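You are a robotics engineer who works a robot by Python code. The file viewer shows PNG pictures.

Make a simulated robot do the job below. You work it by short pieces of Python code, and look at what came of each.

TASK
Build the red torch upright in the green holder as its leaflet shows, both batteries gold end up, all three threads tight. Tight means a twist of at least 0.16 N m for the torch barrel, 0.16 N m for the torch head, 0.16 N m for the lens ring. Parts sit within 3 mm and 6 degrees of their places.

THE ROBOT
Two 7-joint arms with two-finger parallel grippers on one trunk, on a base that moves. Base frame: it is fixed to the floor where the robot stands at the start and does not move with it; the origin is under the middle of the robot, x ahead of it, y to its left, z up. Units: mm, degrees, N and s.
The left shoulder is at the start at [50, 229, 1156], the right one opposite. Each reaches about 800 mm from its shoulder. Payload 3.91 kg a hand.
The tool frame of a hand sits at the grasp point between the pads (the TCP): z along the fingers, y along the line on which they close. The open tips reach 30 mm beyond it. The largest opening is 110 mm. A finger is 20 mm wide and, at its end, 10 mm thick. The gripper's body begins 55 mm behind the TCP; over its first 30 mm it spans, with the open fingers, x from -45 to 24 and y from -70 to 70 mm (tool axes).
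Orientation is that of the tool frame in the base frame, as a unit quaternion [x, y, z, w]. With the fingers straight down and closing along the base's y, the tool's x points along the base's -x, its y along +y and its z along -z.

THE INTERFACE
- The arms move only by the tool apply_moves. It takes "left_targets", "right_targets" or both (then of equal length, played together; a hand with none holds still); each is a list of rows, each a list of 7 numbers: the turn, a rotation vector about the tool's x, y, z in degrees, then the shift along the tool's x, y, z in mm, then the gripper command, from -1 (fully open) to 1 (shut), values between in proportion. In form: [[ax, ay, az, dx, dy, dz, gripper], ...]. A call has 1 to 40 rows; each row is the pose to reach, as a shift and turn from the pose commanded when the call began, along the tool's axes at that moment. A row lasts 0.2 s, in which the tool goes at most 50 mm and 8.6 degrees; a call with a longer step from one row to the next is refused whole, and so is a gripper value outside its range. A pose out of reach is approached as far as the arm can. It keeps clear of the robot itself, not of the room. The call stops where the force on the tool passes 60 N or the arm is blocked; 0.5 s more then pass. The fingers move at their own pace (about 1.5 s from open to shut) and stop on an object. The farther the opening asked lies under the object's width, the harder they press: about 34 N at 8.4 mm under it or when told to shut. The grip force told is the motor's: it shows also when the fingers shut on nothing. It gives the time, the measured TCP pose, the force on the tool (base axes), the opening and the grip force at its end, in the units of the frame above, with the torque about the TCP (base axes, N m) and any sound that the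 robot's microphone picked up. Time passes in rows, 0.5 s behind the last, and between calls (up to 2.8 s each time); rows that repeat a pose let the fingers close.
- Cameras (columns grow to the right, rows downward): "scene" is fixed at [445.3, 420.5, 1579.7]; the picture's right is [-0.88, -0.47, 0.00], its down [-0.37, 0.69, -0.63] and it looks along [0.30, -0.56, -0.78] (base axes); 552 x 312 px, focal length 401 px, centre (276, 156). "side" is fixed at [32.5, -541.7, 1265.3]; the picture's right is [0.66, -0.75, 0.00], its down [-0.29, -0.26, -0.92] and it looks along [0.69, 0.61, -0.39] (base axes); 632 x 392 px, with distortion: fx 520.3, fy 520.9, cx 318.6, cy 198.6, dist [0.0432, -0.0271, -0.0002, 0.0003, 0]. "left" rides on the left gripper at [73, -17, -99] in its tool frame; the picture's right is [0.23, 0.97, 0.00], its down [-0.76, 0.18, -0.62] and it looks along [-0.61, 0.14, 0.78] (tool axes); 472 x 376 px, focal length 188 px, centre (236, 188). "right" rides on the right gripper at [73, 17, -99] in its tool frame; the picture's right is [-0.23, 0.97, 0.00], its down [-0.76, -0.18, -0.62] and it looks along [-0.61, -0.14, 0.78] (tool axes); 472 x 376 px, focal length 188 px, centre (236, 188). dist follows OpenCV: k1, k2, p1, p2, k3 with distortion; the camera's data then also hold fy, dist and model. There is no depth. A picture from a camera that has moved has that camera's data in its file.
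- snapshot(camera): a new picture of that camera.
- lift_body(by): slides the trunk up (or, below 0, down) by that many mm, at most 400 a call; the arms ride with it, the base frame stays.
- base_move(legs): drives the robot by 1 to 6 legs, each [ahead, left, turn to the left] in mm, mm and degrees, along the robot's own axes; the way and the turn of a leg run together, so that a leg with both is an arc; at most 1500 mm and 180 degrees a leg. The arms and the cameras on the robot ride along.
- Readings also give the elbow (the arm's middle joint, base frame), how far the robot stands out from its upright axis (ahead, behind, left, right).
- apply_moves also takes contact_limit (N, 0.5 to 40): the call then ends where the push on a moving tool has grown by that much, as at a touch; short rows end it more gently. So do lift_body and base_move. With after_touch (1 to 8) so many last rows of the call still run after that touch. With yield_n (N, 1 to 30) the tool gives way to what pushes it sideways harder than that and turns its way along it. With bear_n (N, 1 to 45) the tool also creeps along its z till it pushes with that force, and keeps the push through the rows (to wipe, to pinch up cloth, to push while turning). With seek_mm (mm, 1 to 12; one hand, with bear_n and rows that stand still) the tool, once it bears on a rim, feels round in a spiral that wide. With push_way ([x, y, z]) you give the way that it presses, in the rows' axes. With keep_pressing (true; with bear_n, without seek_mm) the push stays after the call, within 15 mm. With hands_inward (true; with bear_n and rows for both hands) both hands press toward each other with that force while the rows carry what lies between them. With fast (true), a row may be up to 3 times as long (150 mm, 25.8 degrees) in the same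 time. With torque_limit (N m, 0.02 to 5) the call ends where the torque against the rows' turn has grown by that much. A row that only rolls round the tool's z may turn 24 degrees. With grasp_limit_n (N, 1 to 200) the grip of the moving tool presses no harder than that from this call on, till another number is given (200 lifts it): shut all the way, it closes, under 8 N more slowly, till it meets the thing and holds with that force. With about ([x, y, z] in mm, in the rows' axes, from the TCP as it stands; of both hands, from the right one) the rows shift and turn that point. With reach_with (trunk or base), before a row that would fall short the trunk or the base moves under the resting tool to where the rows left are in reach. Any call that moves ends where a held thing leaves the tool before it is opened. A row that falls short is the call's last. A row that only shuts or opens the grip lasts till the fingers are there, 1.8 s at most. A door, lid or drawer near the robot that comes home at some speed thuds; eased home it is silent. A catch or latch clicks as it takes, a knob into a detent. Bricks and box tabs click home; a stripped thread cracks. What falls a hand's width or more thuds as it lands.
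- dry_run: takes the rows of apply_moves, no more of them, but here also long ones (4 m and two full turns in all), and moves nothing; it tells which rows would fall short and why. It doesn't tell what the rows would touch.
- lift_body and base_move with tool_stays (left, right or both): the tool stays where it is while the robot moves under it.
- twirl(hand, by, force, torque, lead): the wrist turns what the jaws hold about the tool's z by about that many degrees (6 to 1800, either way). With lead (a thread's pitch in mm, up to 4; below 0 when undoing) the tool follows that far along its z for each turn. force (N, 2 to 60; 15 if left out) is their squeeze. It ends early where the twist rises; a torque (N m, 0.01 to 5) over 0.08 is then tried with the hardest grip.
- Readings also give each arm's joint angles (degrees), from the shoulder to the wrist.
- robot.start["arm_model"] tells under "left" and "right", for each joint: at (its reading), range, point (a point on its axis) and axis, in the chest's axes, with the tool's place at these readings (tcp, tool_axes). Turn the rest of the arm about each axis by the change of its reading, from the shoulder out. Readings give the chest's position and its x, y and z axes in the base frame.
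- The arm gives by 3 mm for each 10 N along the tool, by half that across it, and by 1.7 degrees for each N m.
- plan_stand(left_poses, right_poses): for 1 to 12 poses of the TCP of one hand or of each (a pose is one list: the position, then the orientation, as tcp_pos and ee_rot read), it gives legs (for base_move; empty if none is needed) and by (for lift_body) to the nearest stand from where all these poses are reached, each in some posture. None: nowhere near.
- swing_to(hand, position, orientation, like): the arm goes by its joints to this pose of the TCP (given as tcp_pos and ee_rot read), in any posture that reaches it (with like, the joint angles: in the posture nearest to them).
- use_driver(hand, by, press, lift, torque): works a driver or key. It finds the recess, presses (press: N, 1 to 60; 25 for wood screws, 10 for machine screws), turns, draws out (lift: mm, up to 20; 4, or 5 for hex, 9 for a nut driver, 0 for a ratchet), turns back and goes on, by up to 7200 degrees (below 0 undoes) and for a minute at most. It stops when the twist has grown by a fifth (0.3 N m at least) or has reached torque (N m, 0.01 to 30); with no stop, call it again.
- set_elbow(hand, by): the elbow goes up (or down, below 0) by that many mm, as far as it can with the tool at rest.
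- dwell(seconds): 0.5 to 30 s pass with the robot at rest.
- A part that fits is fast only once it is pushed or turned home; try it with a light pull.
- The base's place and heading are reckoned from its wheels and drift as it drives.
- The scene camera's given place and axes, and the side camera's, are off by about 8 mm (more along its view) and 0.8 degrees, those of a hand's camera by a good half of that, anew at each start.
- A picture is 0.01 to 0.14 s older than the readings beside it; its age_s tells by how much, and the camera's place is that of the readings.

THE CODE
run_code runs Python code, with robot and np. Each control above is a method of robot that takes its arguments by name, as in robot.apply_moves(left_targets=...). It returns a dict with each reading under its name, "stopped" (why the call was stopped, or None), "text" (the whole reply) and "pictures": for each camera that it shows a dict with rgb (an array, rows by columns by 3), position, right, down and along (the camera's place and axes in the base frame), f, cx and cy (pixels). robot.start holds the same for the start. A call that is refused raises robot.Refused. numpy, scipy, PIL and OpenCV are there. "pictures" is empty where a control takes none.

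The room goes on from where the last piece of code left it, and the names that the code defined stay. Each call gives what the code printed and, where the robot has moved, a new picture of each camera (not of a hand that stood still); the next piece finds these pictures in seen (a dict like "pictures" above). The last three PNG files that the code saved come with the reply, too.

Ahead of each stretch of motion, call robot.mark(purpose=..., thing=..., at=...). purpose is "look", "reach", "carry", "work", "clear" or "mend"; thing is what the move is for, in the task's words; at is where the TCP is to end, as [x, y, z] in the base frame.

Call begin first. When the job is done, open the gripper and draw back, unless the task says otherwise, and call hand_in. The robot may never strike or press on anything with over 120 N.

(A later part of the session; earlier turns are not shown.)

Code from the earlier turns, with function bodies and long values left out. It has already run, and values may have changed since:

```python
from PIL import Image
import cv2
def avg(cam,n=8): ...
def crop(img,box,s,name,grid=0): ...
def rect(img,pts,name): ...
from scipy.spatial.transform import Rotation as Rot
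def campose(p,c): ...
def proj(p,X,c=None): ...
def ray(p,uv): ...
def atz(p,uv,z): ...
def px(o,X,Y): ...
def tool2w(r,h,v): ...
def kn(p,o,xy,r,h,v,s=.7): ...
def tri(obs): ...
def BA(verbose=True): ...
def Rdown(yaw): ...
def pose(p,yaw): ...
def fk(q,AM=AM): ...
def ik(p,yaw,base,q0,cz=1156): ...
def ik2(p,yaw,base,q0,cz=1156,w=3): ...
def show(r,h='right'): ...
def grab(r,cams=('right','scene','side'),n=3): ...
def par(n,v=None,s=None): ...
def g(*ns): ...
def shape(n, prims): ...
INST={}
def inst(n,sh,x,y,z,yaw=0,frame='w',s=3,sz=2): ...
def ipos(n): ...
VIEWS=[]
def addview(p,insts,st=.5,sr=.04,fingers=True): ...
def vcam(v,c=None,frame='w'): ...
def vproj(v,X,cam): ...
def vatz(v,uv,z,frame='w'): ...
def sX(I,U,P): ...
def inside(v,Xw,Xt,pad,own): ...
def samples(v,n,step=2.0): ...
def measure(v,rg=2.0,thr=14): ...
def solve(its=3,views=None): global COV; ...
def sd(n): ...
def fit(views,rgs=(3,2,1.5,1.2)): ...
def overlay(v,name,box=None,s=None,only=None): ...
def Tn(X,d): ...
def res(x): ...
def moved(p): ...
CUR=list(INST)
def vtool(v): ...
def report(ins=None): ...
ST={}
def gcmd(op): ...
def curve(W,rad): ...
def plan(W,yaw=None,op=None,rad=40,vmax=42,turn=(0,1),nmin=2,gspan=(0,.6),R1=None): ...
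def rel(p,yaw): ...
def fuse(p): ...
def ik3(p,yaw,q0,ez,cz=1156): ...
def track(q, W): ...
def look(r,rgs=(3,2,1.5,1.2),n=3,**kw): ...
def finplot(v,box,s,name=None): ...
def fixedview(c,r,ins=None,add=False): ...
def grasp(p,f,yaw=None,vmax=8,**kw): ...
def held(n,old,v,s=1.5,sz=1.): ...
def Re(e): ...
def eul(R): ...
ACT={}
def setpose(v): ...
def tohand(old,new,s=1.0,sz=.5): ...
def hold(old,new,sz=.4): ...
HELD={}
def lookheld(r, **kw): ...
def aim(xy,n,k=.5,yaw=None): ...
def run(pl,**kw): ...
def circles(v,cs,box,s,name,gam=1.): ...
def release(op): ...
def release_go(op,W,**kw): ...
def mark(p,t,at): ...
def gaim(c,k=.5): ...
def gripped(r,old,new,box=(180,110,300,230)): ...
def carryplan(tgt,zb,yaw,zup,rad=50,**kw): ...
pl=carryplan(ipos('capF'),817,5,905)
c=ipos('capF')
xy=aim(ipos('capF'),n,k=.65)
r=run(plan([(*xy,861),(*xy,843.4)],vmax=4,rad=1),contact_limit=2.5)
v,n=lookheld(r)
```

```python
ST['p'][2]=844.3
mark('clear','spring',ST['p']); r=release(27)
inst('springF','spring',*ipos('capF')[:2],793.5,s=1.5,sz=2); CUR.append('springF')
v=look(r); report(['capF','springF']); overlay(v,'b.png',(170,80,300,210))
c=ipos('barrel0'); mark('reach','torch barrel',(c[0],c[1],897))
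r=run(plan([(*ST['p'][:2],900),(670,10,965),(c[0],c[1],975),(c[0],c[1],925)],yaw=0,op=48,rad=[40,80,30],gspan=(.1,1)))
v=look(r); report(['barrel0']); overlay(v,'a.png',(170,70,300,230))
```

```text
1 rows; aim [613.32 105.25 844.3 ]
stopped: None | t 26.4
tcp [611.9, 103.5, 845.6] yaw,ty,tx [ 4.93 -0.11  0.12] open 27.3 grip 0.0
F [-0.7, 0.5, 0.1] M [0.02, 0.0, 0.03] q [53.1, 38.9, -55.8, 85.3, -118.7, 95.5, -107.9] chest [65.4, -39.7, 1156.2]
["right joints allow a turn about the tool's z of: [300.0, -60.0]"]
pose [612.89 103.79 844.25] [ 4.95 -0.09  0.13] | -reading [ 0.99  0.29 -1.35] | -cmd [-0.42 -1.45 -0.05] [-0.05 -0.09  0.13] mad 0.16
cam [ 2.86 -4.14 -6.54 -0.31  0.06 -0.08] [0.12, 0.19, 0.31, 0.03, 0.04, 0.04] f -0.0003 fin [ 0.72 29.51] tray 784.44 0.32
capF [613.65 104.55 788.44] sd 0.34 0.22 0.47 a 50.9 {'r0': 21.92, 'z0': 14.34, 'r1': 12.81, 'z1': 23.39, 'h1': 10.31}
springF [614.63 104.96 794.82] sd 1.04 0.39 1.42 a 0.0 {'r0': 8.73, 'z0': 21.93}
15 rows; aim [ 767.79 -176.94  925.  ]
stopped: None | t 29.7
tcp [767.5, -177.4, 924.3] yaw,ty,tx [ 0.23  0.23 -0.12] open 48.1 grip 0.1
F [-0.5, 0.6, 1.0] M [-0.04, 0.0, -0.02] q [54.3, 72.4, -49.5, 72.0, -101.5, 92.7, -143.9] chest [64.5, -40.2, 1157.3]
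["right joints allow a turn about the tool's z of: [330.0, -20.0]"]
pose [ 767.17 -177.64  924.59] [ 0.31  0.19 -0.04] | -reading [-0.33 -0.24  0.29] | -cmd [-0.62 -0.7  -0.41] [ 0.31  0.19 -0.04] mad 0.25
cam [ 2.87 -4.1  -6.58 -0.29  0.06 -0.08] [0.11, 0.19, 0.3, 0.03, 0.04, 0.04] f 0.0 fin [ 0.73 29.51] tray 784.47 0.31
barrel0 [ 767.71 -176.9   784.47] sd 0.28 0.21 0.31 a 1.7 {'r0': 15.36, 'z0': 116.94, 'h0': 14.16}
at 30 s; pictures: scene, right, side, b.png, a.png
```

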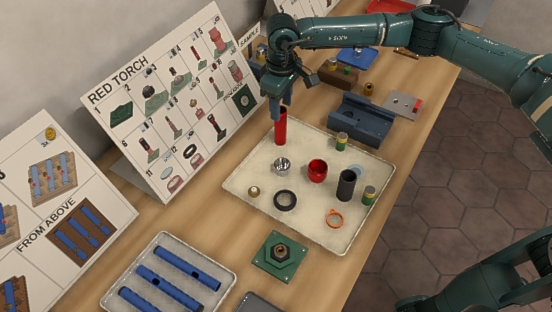

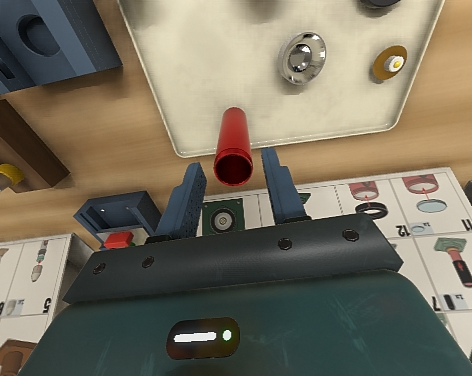

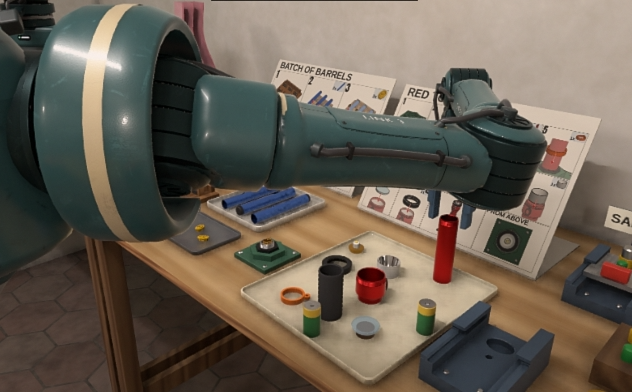

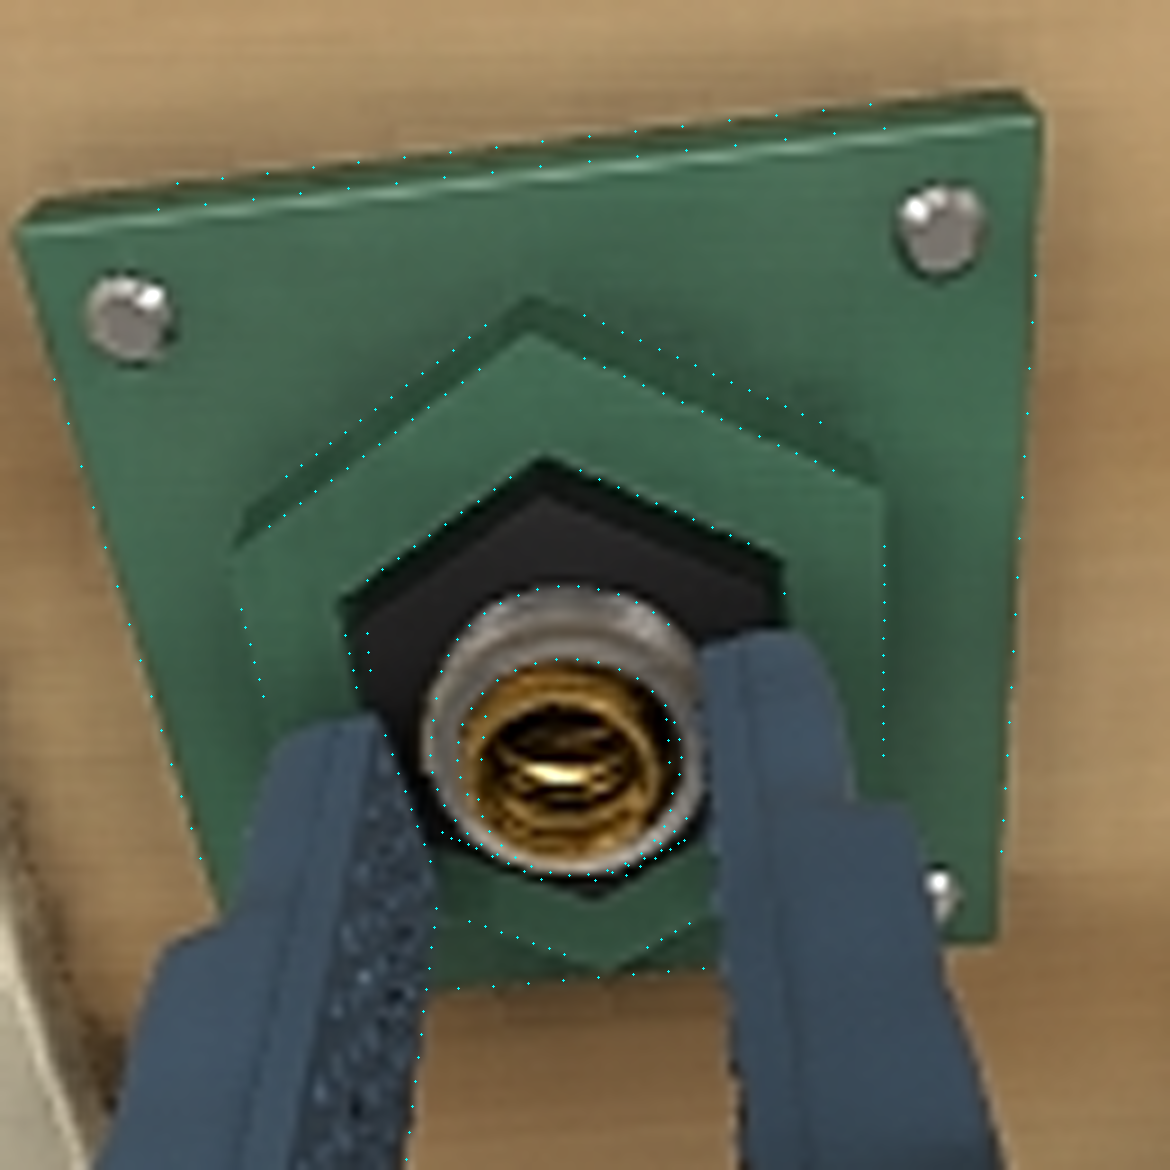

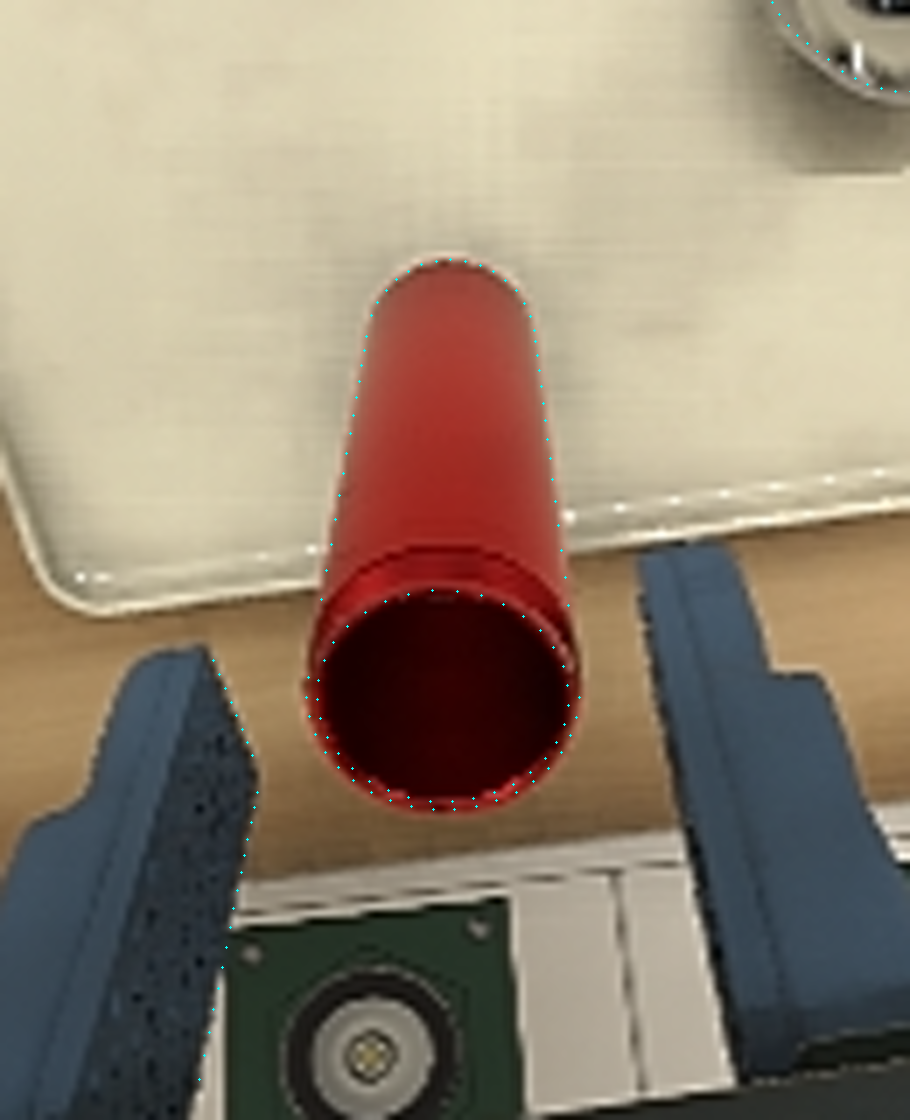

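```python
w=VIEWS[-2]; c=ipos('capF')
for z in (811,813,815):
    q=[vatz(w,px((170,80,9),*xy),z)[:2] for xy in [(560,684),(563,857),(466,775),(664,768)]]; print(z,(np.mean(q,0)-c[:2]).round(1),np.linalg.norm(q[0]-q[1]).round(1))
for w in VIEWS: w['skip']=('springF',)
CUR.remove('springF'); measure(VIEWS[-2],1.2)
r=grasp((*gaim(ipos('barrel0')),897),25,vmax=14)
v=gripped(r,'barrel0','barrel1',(170,90,300,230))
pl=carryplan(ipos('capF'),820,55,975,turn=(.1,.95))
```

```text
811 [ 1.9 -0.9] 18.9
813 [ 0.7 -0.7] 18.6
815 [-0.6 -0.5] 18.4
4 rows; aim [ 768.02 -176.54  897.  ]
stopped: None | t 31.6
tcp [767.3, -176.0, 895.9] yaw,ty,tx [-0.    0.23  0.11] open 31.3 grip 23.0
F [0.8, -0.8, 0.6] M [-0.04, -0.04, 0.01] q [51.5, 71.4, -50.4, 70.9, -101.6, 88.8, -143.7] chest [64.4, -40.2, 1157.3]
["right joints allow a turn about the tool's z of: [320.0, -20.0]"]
pose [ 767.19 -176.18  895.55] [-0.05  0.12 -0.01] | -reading [-0.11 -0.18 -0.35] | -cmd [-0.83  0.37 -1.45] [-0.05  0.12 -0.01] mad 0.24
cam [ 2.92 -4.11 -6.63 -0.3   0.05 -0.08] [0.11, 0.18, 0.3, 0.03, 0.04, 0.04] f 0.0004 fin [ 0.73 29.48] tray 784.51 0.31
barrel1 [ 767.86 -176.35  784.51] sd 0.32 0.27 0.31 a 1.6 {'r0': 15.47, 'z0': 117.1, 'h0': 14.55}
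held [ -0.91  -0.16 111.04] 1.6
dry: every row is in reach
at 32 s; pictures: scene, right, side, a.png
```

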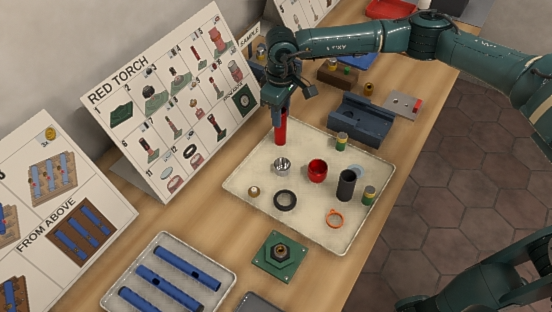

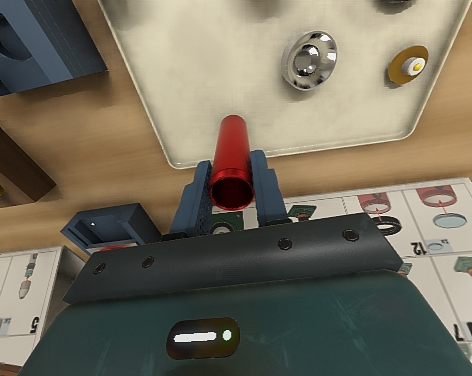

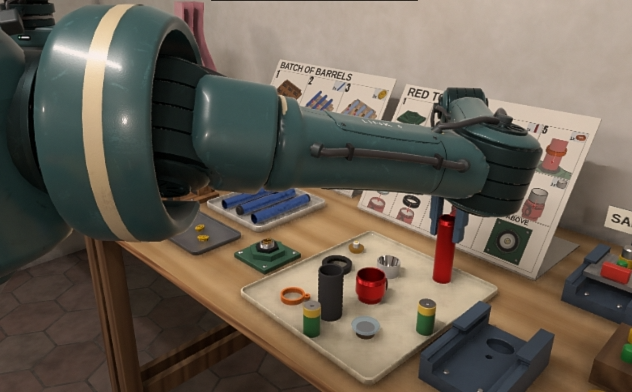

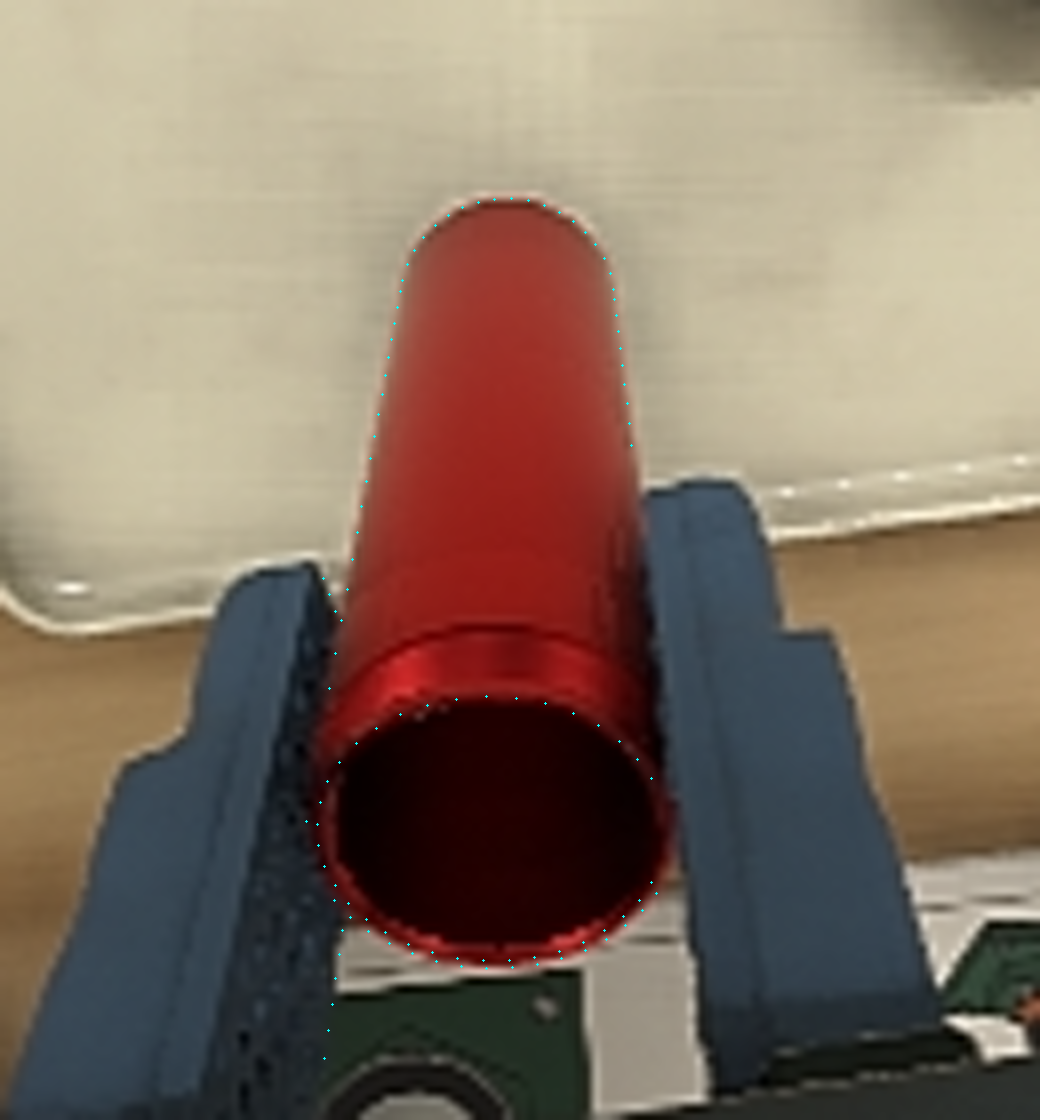

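```python
shape('barrel',[(0,15.7,110,0),(0,15.0,117,0)])
shape('head',[(0,20,12,0),(0,23.8,37,0),(0,22.7,43,0)])
fit(VIEWS,(1.5,1.2,1.2)); report(['barrel1','head0','capF','H'])
setpose(v); HELD['c']=ACT['R'].inv().apply(ipos('barrel1')-ACT['p']); print(HELD['c'])
c=ipos('capF'); mark('carry','torch barrel',(c[0],c[1],921))
r=run(carryplan(ipos('capF'),819,55,965,turn=(.1,.95)))
v,n=lookheld(r); report(['H','capF']); overlay(v,'a.png',(170,70,300,230))
w=fixedview('side',r,CUR+[n]); overlay(w,'b.png',(230,190,310,280))
```

```text
cam [ 2.89 -4.17 -6.45 -0.33  0.06 -0.09] [0.11, 0.18, 0.3, 0.03, 0.04, 0.04] f -0.0008 fin [ 0.72 29.47] tray 784.6 0.3
barrel1 [ 768.07 -176.5   784.6 ] sd 0.31 0.26 0.3 a 1.8 {'r0': 15.46, 'z0': 108.67, 'h0': 13.5, 'r1': 15.46, 'z1': 116.41}
head0 [ 634.84 -120.26  784.6 ] sd 0.2 0.16 0.3 a -0.1 {'r0': 20.09, 'z0': 12.07, 'r1': 24.27, 'z1': 34.98, 'h1': 21.0, 'r2': 23.05, 'z2': 43.01}
capF [613.55 104.55 788.76] sd 0.33 0.22 0.43 a 50.8 {'r0': 21.82, 'z0': 14.12, 'r1': 12.76, 'z1': 23.42, 'h1': 10.3}
H [613.04 104.85 780.91] sd 0.27 0.2 0.34 a -2.2 {'r0': 63.17, 'z0': 8.8, 'r1': 34.56, 'z1': 19.92, 'h1': 23.92}
pose [ 767.35 -176.33  895.37] [-0.04  0.11 -0.01] | -reading [ 0.05 -0.33 -0.53] | -cmd [-0.67  0.22 -1.63] [-0.04  0.11 -0.01] mad 0.2
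[ -0.92471957  -0.15780682 110.76884668]
dry: every row is in reach
14 rows; aim [613.02 103.79 929.77]
stopped: None | t 34.7
tcp [613.0, 103.9, 931.2] yaw,ty,tx [54.92  0.2  -0.11] open 31.3 grip 23.1
F [0.0, -0.1, -1.2] M [0.03, 0.01, 0.0] q [69.4, 43.7, -66.1, 89.4, -105.0, 99.0, -152.8] chest [64.0, -40.2, 1155.3]
["right joints allow a turn about the tool's z of: [330.0, -20.0]"]
pose [613.19 103.1  931.33] [54.92  0.06 -0.14] | -reading [ 0.19 -0.8   0.13] | -cmd [ 0.17 -0.7   1.56] [-0.08  0.06 -0.14] mad 0.2
free z, in tool [ -0.69  -0.21 110.83]
pose [613.19 103.1  931.34] [54.92  0.06 -0.14] | -reading [ 0.19 -0.8   0.14] | -cmd [ 0.16 -0.69  1.58] [-0.08  0.06 -0.14] mad 0.19
barrel1h1 [613.65 103.27 820.57] a 56.5 in tool [ -0.69  -0.23 110.78]
cam [ 2.91 -4.17 -6.51 -0.32  0.04 -0.1 ] [0.1, 0.17, 0.28, 0.03, 0.03, 0.04] f -0.0006 fin [ 0.73 29.48] tray 784.56 0.26
H [613.04 104.93 780.86] sd 0.25 0.19 0.3 a -2.2 {'r0': 63.24, 'z0': 8.72, 'r1': 34.55, 'z1': 19.84, 'h1': 23.93}
capF [613.35 104.68 788.97] sd 0.3 0.2 0.39 a 49.8 {'r0': 21.81, 'z0': 14.16, 'r1': 12.75, 'z1': 23.47, 'h1': 10.3}
at 35 s; pictures: scene, right, side, a.png, b.png
```

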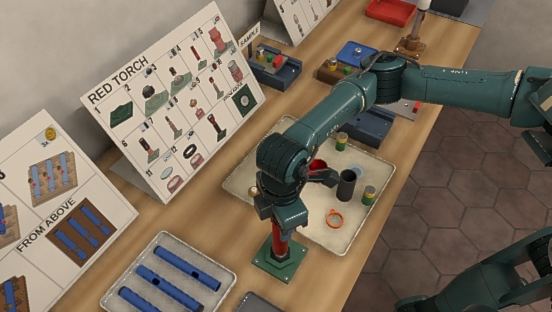

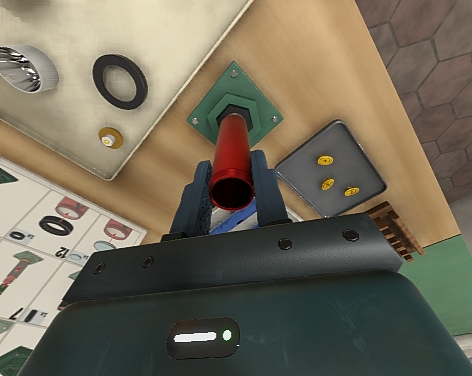

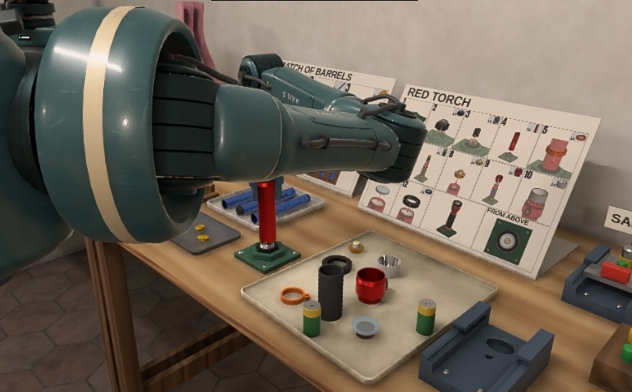

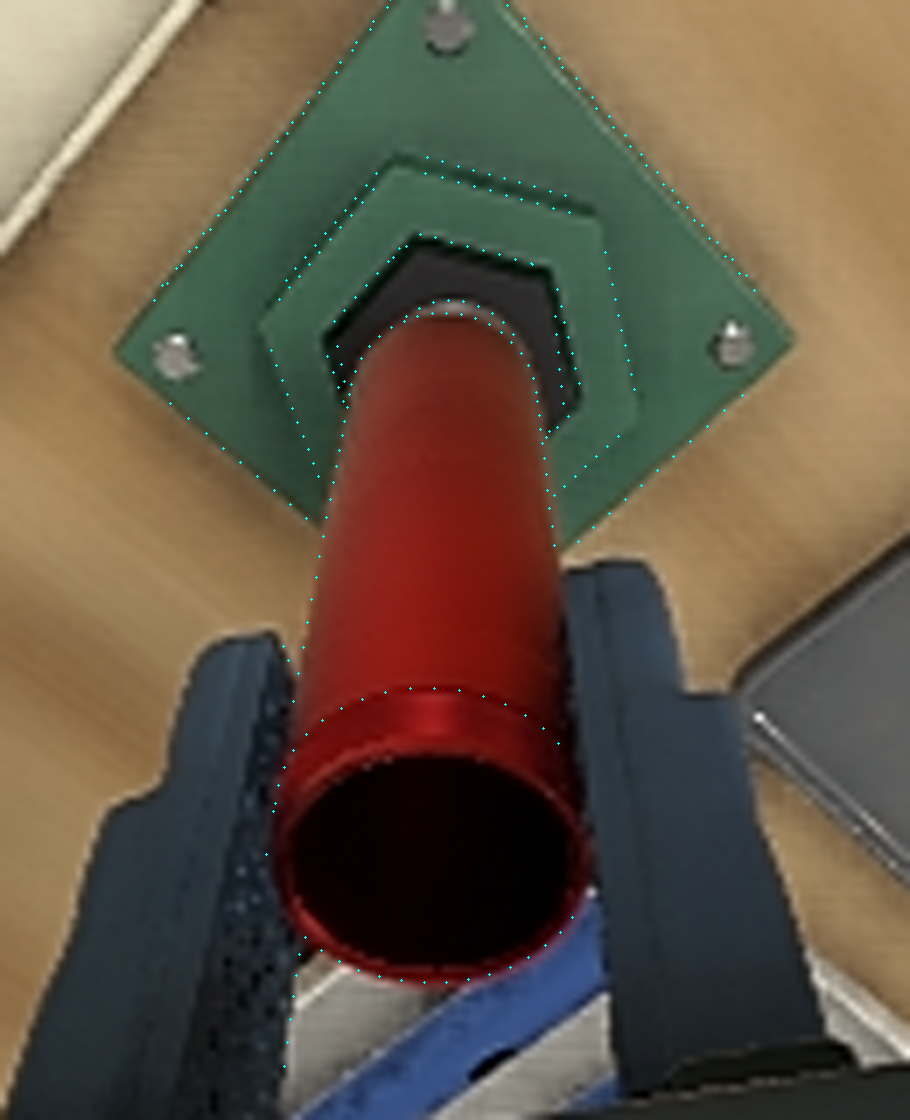

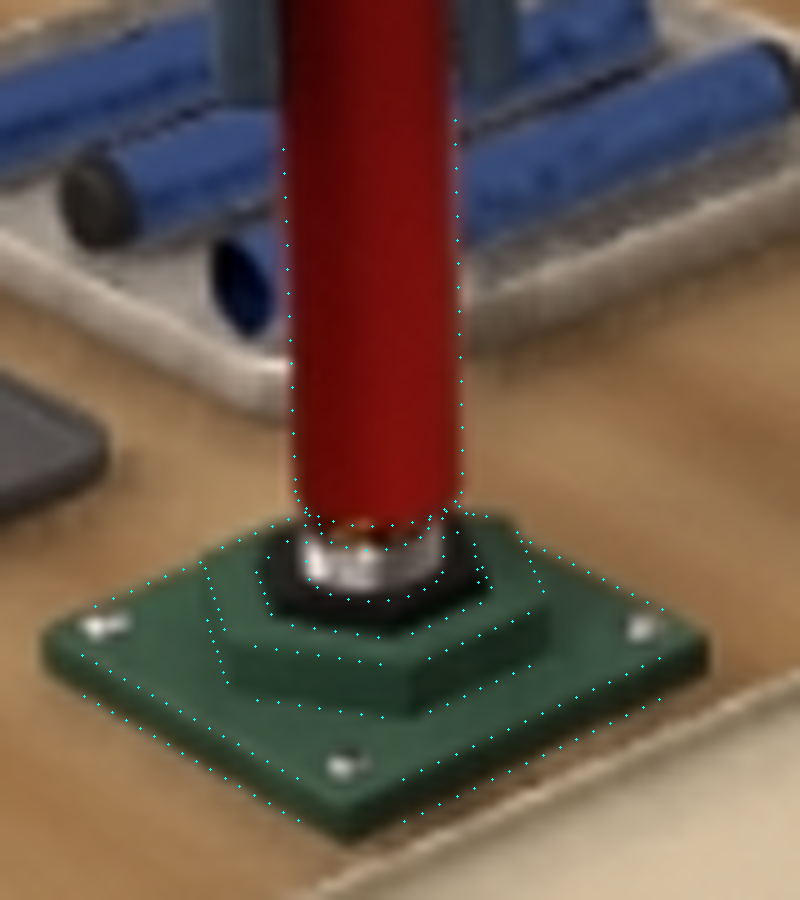

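```python
xy=aim(ipos('capF'),n,k=.85)
r=run(plan([(*xy,926),(*xy,913)],vmax=3,rad=1),contact_limit=4)
v,n=lookheld(r); overlay(v,'a.png',(170,70,300,230))
w=fixedview('side',r,CUR+[n]); overlay(w,'b.png',(230,190,310,280))
```

```text
9 rows; aim [612.73 105.07 913.  ]
stopped: stopped in row 6 (right hand): the force on the tool changed by as much as was asked; the commanded pose now lies on the row's line, as far along as the tool got | t 36.4
tcp [612.0, 104.7, 922.1] yaw,ty,tx [ 5.492e+01  1.000e-01 -5.000e-02] open 31.3 grip 23.2
F [-0.1, -0.5, -0.4] M [0.03, 0.04, 0.01] q [68.6, 43.6, -66.5, 89.2, -105.5, 98.0, -152.8] chest [63.9, -40.2, 1155.3]
["right joints allow a turn about the tool's z of: [330.0, -20.0]"]
pose [612.38 103.83 922.47] [54.9   0.07 -0.12] | -reading [ 0.38 -0.87  0.37] | -cmd [-0.35 -1.24  0.37] [-0.1   0.07 -0.12] mad 0.19
free z, in tool [ -0.67  -0.24 110.6 ]
pose [612.38 103.83 922.46] [54.9   0.07 -0.12] | -reading [ 0.38 -0.87  0.36] | -cmd [-0.35 -1.24  0.36] [-0.1   0.07 -0.12] mad 0.19
barrel1h2 [612.91 104.07 811.71] a 56.5 in tool [ -0.76  -0.28 110.74]
at 36 s; pictures: scene, right, side, a.png, b.png
```

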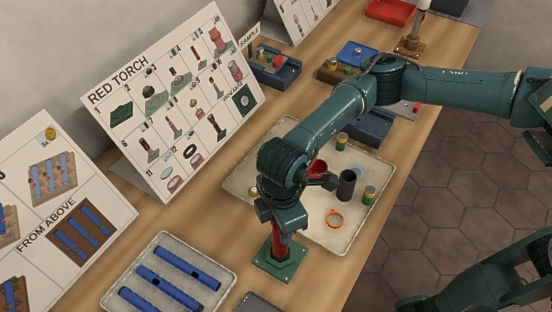

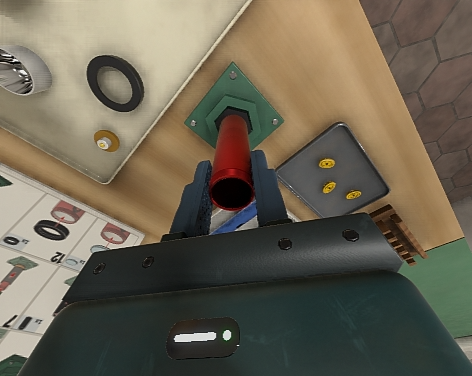

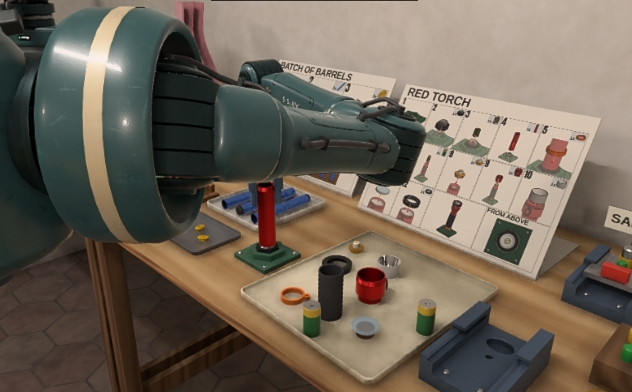

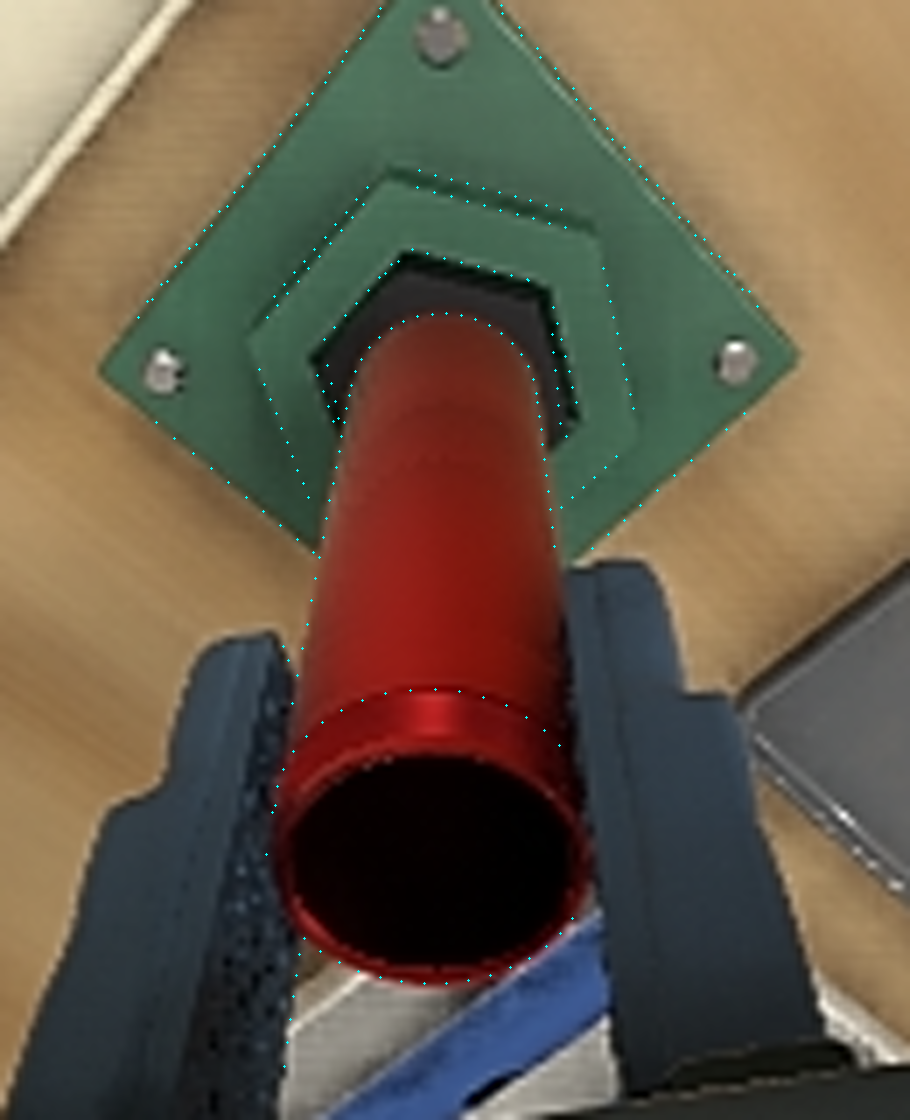

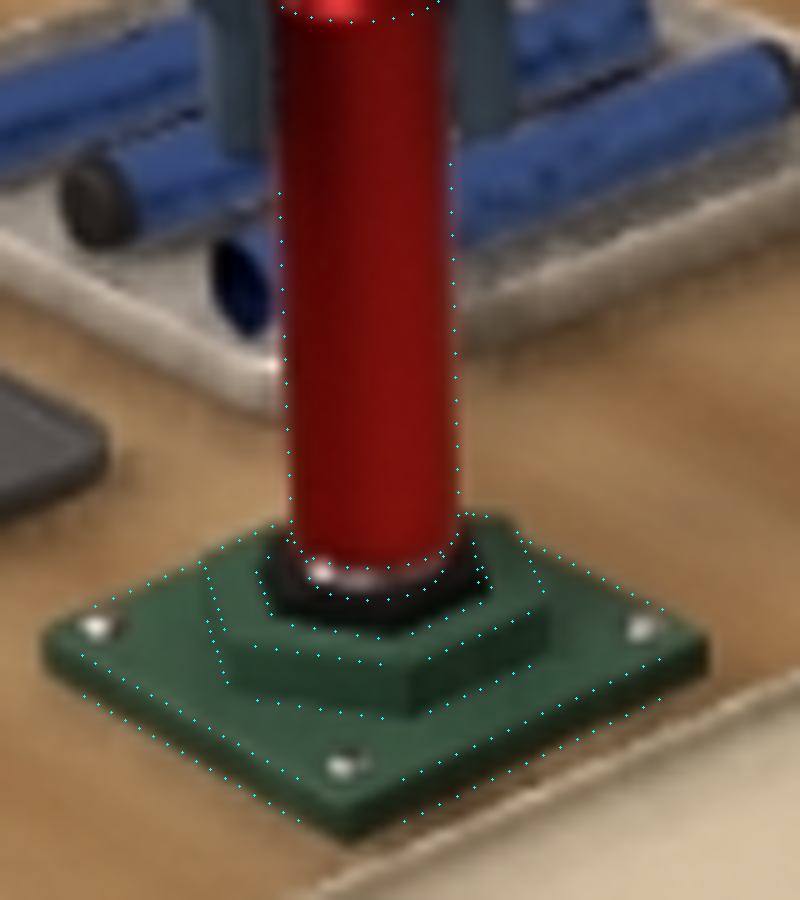

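```python
def roll(deg,step=18,shift=(0,0),dz=0,gr=1.,**kw):
    n=int(np.ceil((abs(deg)-8)/step)); an=np.sign(deg)*np.r_[8,8+(abs(deg)-8)*np.arange(1,n+1)/n] if step>8 else deg*np.arange(1,int(np.ceil(abs(deg)/step))+1)/np.ceil(abs(deg)/step)
    d=ST['R'].inv().apply([shift[0],shift[1],0])
    rows=[[0,0,float(a),float(d[0]),float(d[1]),float(dz*a/deg),gr] for a in an]
    r=robot.apply_moves(right_targets=rows,**kw); ST['g']=gr; show(r)
    print([l for l in r['text'].split('\n') if not l.startswith(('left_','right_','time_s','trunk','robot x','stands','chest','stopped in'))])
    ab=np.array(kw.get('about',[0,0,0.])); R1=Rdown(eul(Rot.from_quat(r['right_ee_rot']))[0]) if r['stopped'] else ST['R']*Rot.from_euler('z',deg,degrees=True)
    ST['p']=ST['p']+ST['R'].apply(ab+d)-R1.apply(ab); ST['p'][2]=r['right_tcp_pos'][2]; ST['R']=R1
    return r
mark('work','torch barrel',(*ST['p'][:2],914.5))
r=roll(315,shift=(.35,.5),about=[-.7,-.1,0],bear_n=5,torque_limit=.15)
v,n=lookheld(r)
w=fixedview('side',r,CUR+[n]); overlay(w,'b.png',(230,190,310,280))
```

```text
stopped: None | t 40.6
tcp [612.9, 103.9, 921.0] yaw,ty,tx [1.0014e+02 9.0000e-02 7.0000e-02] open 31.3 grip 22.8
F [-1.4, 1.5, 4.2] M [0.02, 0.13, 0.03] q [50.5, 32.4, -36.3, 89.2, -126.4, 114.3, 153.4] chest [63.6, -40.2, 1155.3]
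["right joints allow a turn about the tool's z of: [20.0, -330.0]"]
pose [613.01 103.3  921.46] [1.0014e+02 4.0000e-02 5.0000e-02] | -reading [ 0.11 -0.6   0.46] | -cmd [-0.57 -2.08  0.46] [0.14 0.04 0.05] mad 0.21
free z, in tool [ -0.61  -0.23 110.82]
pose [613.01 103.3  921.48] [1.0014e+02 4.0000e-02 5.0000e-02] | -reading [ 0.11 -0.6   0.48] | -cmd [-0.58 -2.08  0.48] [0.14 0.04 0.05] mad 0.2
barrel1h3 [613.04 103.99 810.71] a 101.7 in tool [ -0.57  -0.22 110.77]
at 41 s; pictures: scene, right, side, b.png
```

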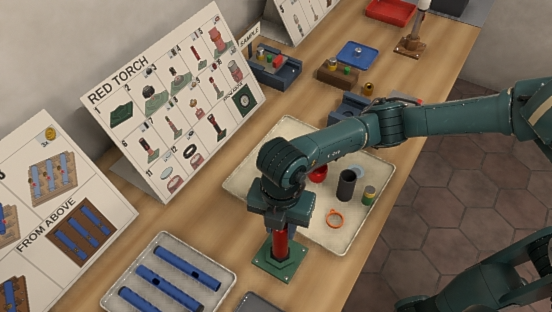

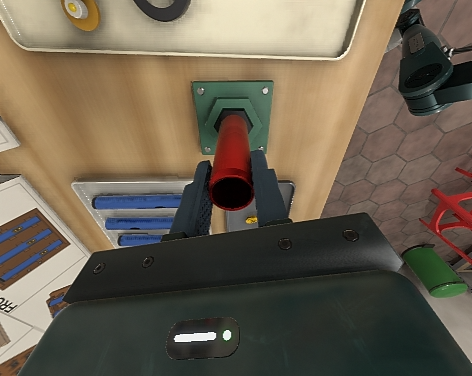

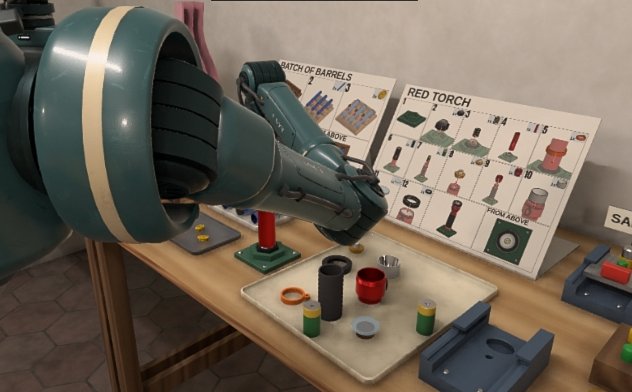

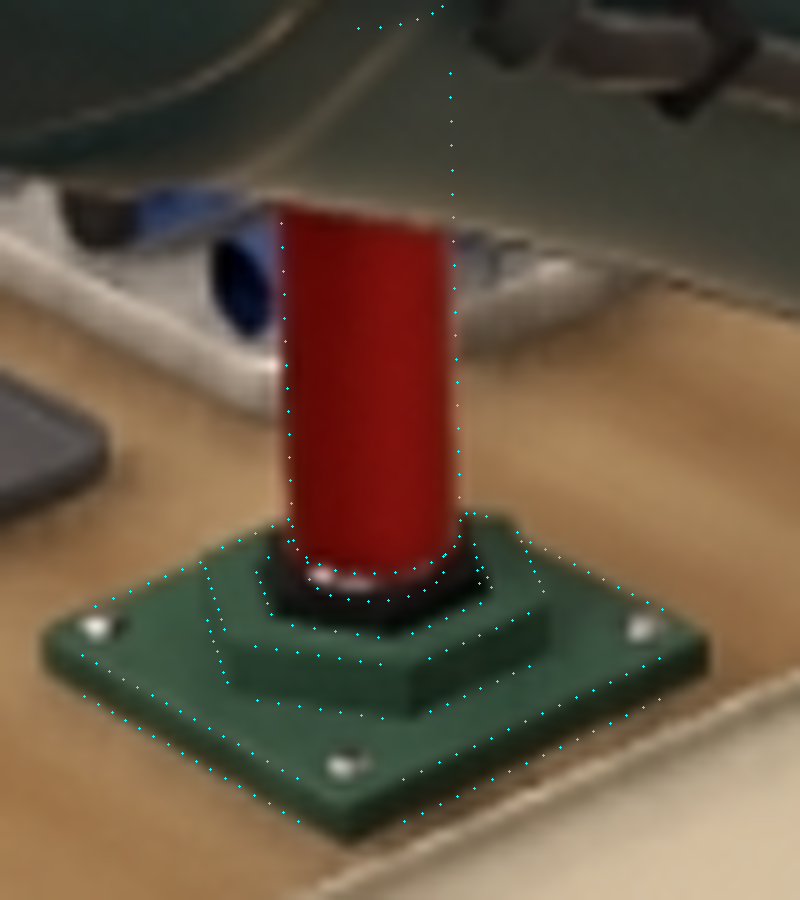

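```python
def topview(v,c,z,half=45,s=10,gam=.6):
    u=np.arange(-half,half,1/s); Xg,Yg=np.meshgrid(u,u)
    Q=np.stack([c[0]-Yg,c[1]-Xg,z+0*Xg],-1); uv=vproj(v,Q,vcam(v)).astype(np.float32)-.5
    im=cv2.remap(v['p']['rgb'],uv[...,0],uv[...,1],cv2.INTER_CUBIC); return (255*(im/255.)**gam).astype(np.uint8)
Image.fromarray(np.hstack([topview(w,ipos('H'),803,40,8) for w in VIEWS[-2:]])).save('a.png')
```

```text
at 41 s; pictures: a.png
```

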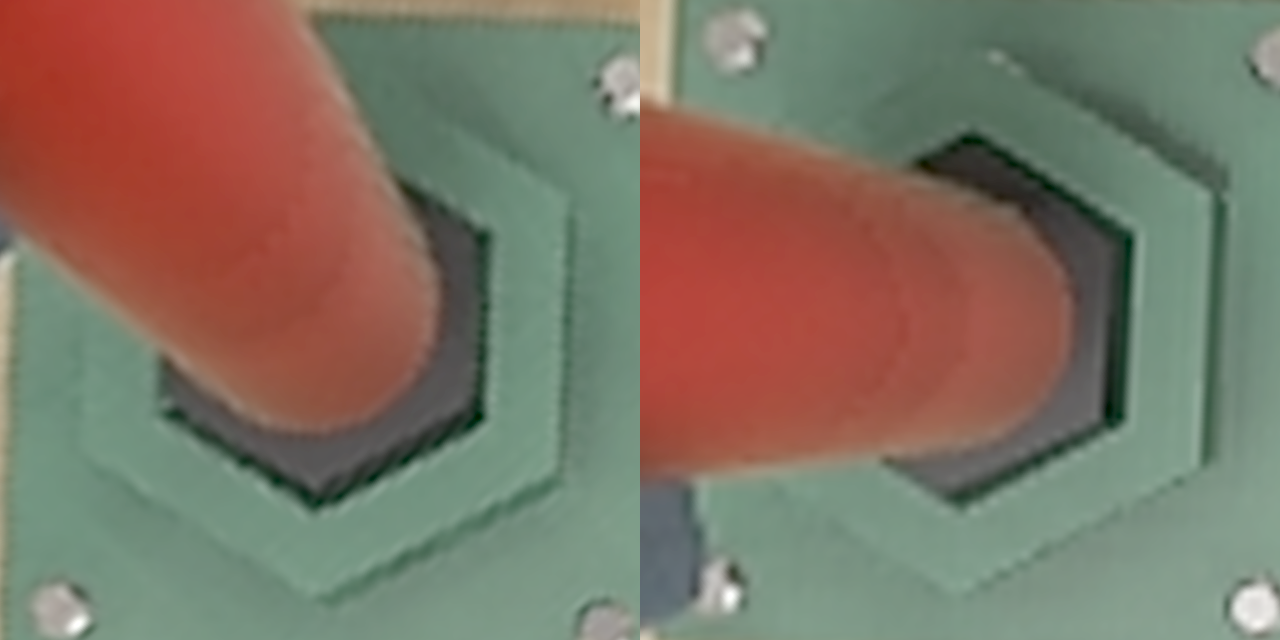

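```python
def lookfree(r,sh,n,c,sz=3):
    inst(n,sh,*c,s=2,sz=sz); CUR.append(n); v=look(r); CUR.remove(n); print(n,ipos(n).round(2),'in tool',ACT['R'].inv().apply(ipos(n)-ACT['p']).round(2)); return v
def windback(deg,op,shift=(0,0),f=25):
    n=int(np.ceil((deg-8)/23.5)); an=-np.r_[8,8+(deg-8)*np.arange(1,n+1)/n]; d=ST['R'].inv().apply([shift[0],shift[1],0])
    rows=[[0,0,float(a),float(d[0]),float(d[1]),0,gcmd(op)] for a in an]; rows.append(rows[-1][:6]+[1.])
    if ST['g']>.99: rows=[[0,0,0,0,0,0,gcmd(op)]]+rows
    return run((rows,[ST['p']+[shift[0],shift[1],0]],ST['R']*Rot.from_euler('z',-deg,degrees=True),1.),grasp_limit_n=f)
r=release(39.5)
v=lookfree(r,'barrel','bf1',ipos(n)); overlay(v,'a.png',(170,70,300,230))
if np.linalg.norm(ipos('bf1')-ipos(n))<1.5 and v['mad']<.3:
    r=windback(315,39.5,(0,.6))
    v=lookfree(r,'barrel','bf2',ipos('bf1')); HELD['c']=ACT['R'].inv().apply(ipos('bf2')-ACT['p'])
    r=roll(315,bear_n=5,torque_limit=.15)
    v,n=lookheld(r)
    w=fixedview('side',r,CUR+[n]); overlay(w,'b.png',(230,190,310,280))
```

```text
1 rows; aim [613.59 105.38 921.  ]
stopped: None | t 41.6
tcp [612.9, 103.8, 921.0] yaw,ty,tx [9.998e+01 9.000e-02 7.000e-02] open 39.4 grip 0.0
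F [-0.6, 0.8, -0.1] M [0.0, -0.03, 0.0] q [50.5, 32.4, -36.3, 89.3, -126.4, 114.4, 153.5] chest [63.9, -40.2, 1155.3]
["right joints allow a turn about the tool's z of: [20.0, -330.0]"]
pose [612.97 103.25 921.39] [1.0003e+02 5.0000e-02 5.0000e-02] | -reading [ 0.07 -0.55  0.39] | -cmd [-0.62 -2.12  0.39] [0.03 0.05 0.05] mad 0.18
bf1 [612.74 104.03 811.04] in tool [-6.8000e-01  1.0000e-02  1.1035e+02]
16 rows; aim [613.59 105.98 921.  ]
stopped: None | t 46.0
tcp [612.7, 105.5, 919.1] yaw,ty,tx [ 5.518e+01 -5.000e-02  1.500e-01] open 31.3 grip 20.0
F [-0.4, -0.5, -0.3] M [0.01, 0.0, 0.0] q [74.0, 44.9, -75.4, 89.0, -101.4, 92.8, -152.2] chest [65.1, -40.9, 1158.0]
["right joints allow a turn about the tool's z of: [330.0, -20.0]"]
pose [612.92 105.03 918.67] [ 5.525e+01 -1.300e-01  5.000e-02] | -reading [ 0.22 -0.47 -0.43] | -cmd [-0.67 -0.94 -2.33] [ 0.25 -0.13  0.05] mad 0.19
bf2 [612.68 104.41 810.66] in tool [ 8.6000e-01 -1.0000e-02  1.0801e+02]
stopped: None | t 50.3
tcp [612.8, 105.7, 917.9] yaw,ty,tx [ 1.0014e+02 -9.0000e-02 -7.0000e-02] open 31.3 grip 20.0
F [-0.4, -0.7, 3.8] M [0.01, 0.02, 0.06] q [58.3, 38.9, -51.3, 88.9, -115.5, 105.5, 158.7] chest [64.9, -41.0, 1158.0]
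["right joints allow a turn about the tool's z of: [20.0, -330.0]"]
pose [612.66 104.93 917.61] [ 1.0014e+02 -1.0000e-01 -7.0000e-02] | -reading [-0.14 -0.77 -0.29] | -cmd [-0.93 -1.05 -0.29] [ 0.14 -0.1  -0.07] mad 0.18
free z, in tool [6.2000e-01 5.0000e-02 1.0783e+02]
pose [612.66 104.92 917.57] [ 1.0014e+02 -1.0000e-01 -7.0000e-02] | -reading [-0.14 -0.78 -0.33] | -cmd [-0.93 -1.05 -0.33] [ 0.14 -0.1  -0.07] mad 0.17
barrel1h4 [612.92 104.3  809.59] a 101.7 in tool [4.9000e-01 1.0000e-02 1.0799e+02]
at 50 s; pictures: scene, right, side, a.png, b.png
```

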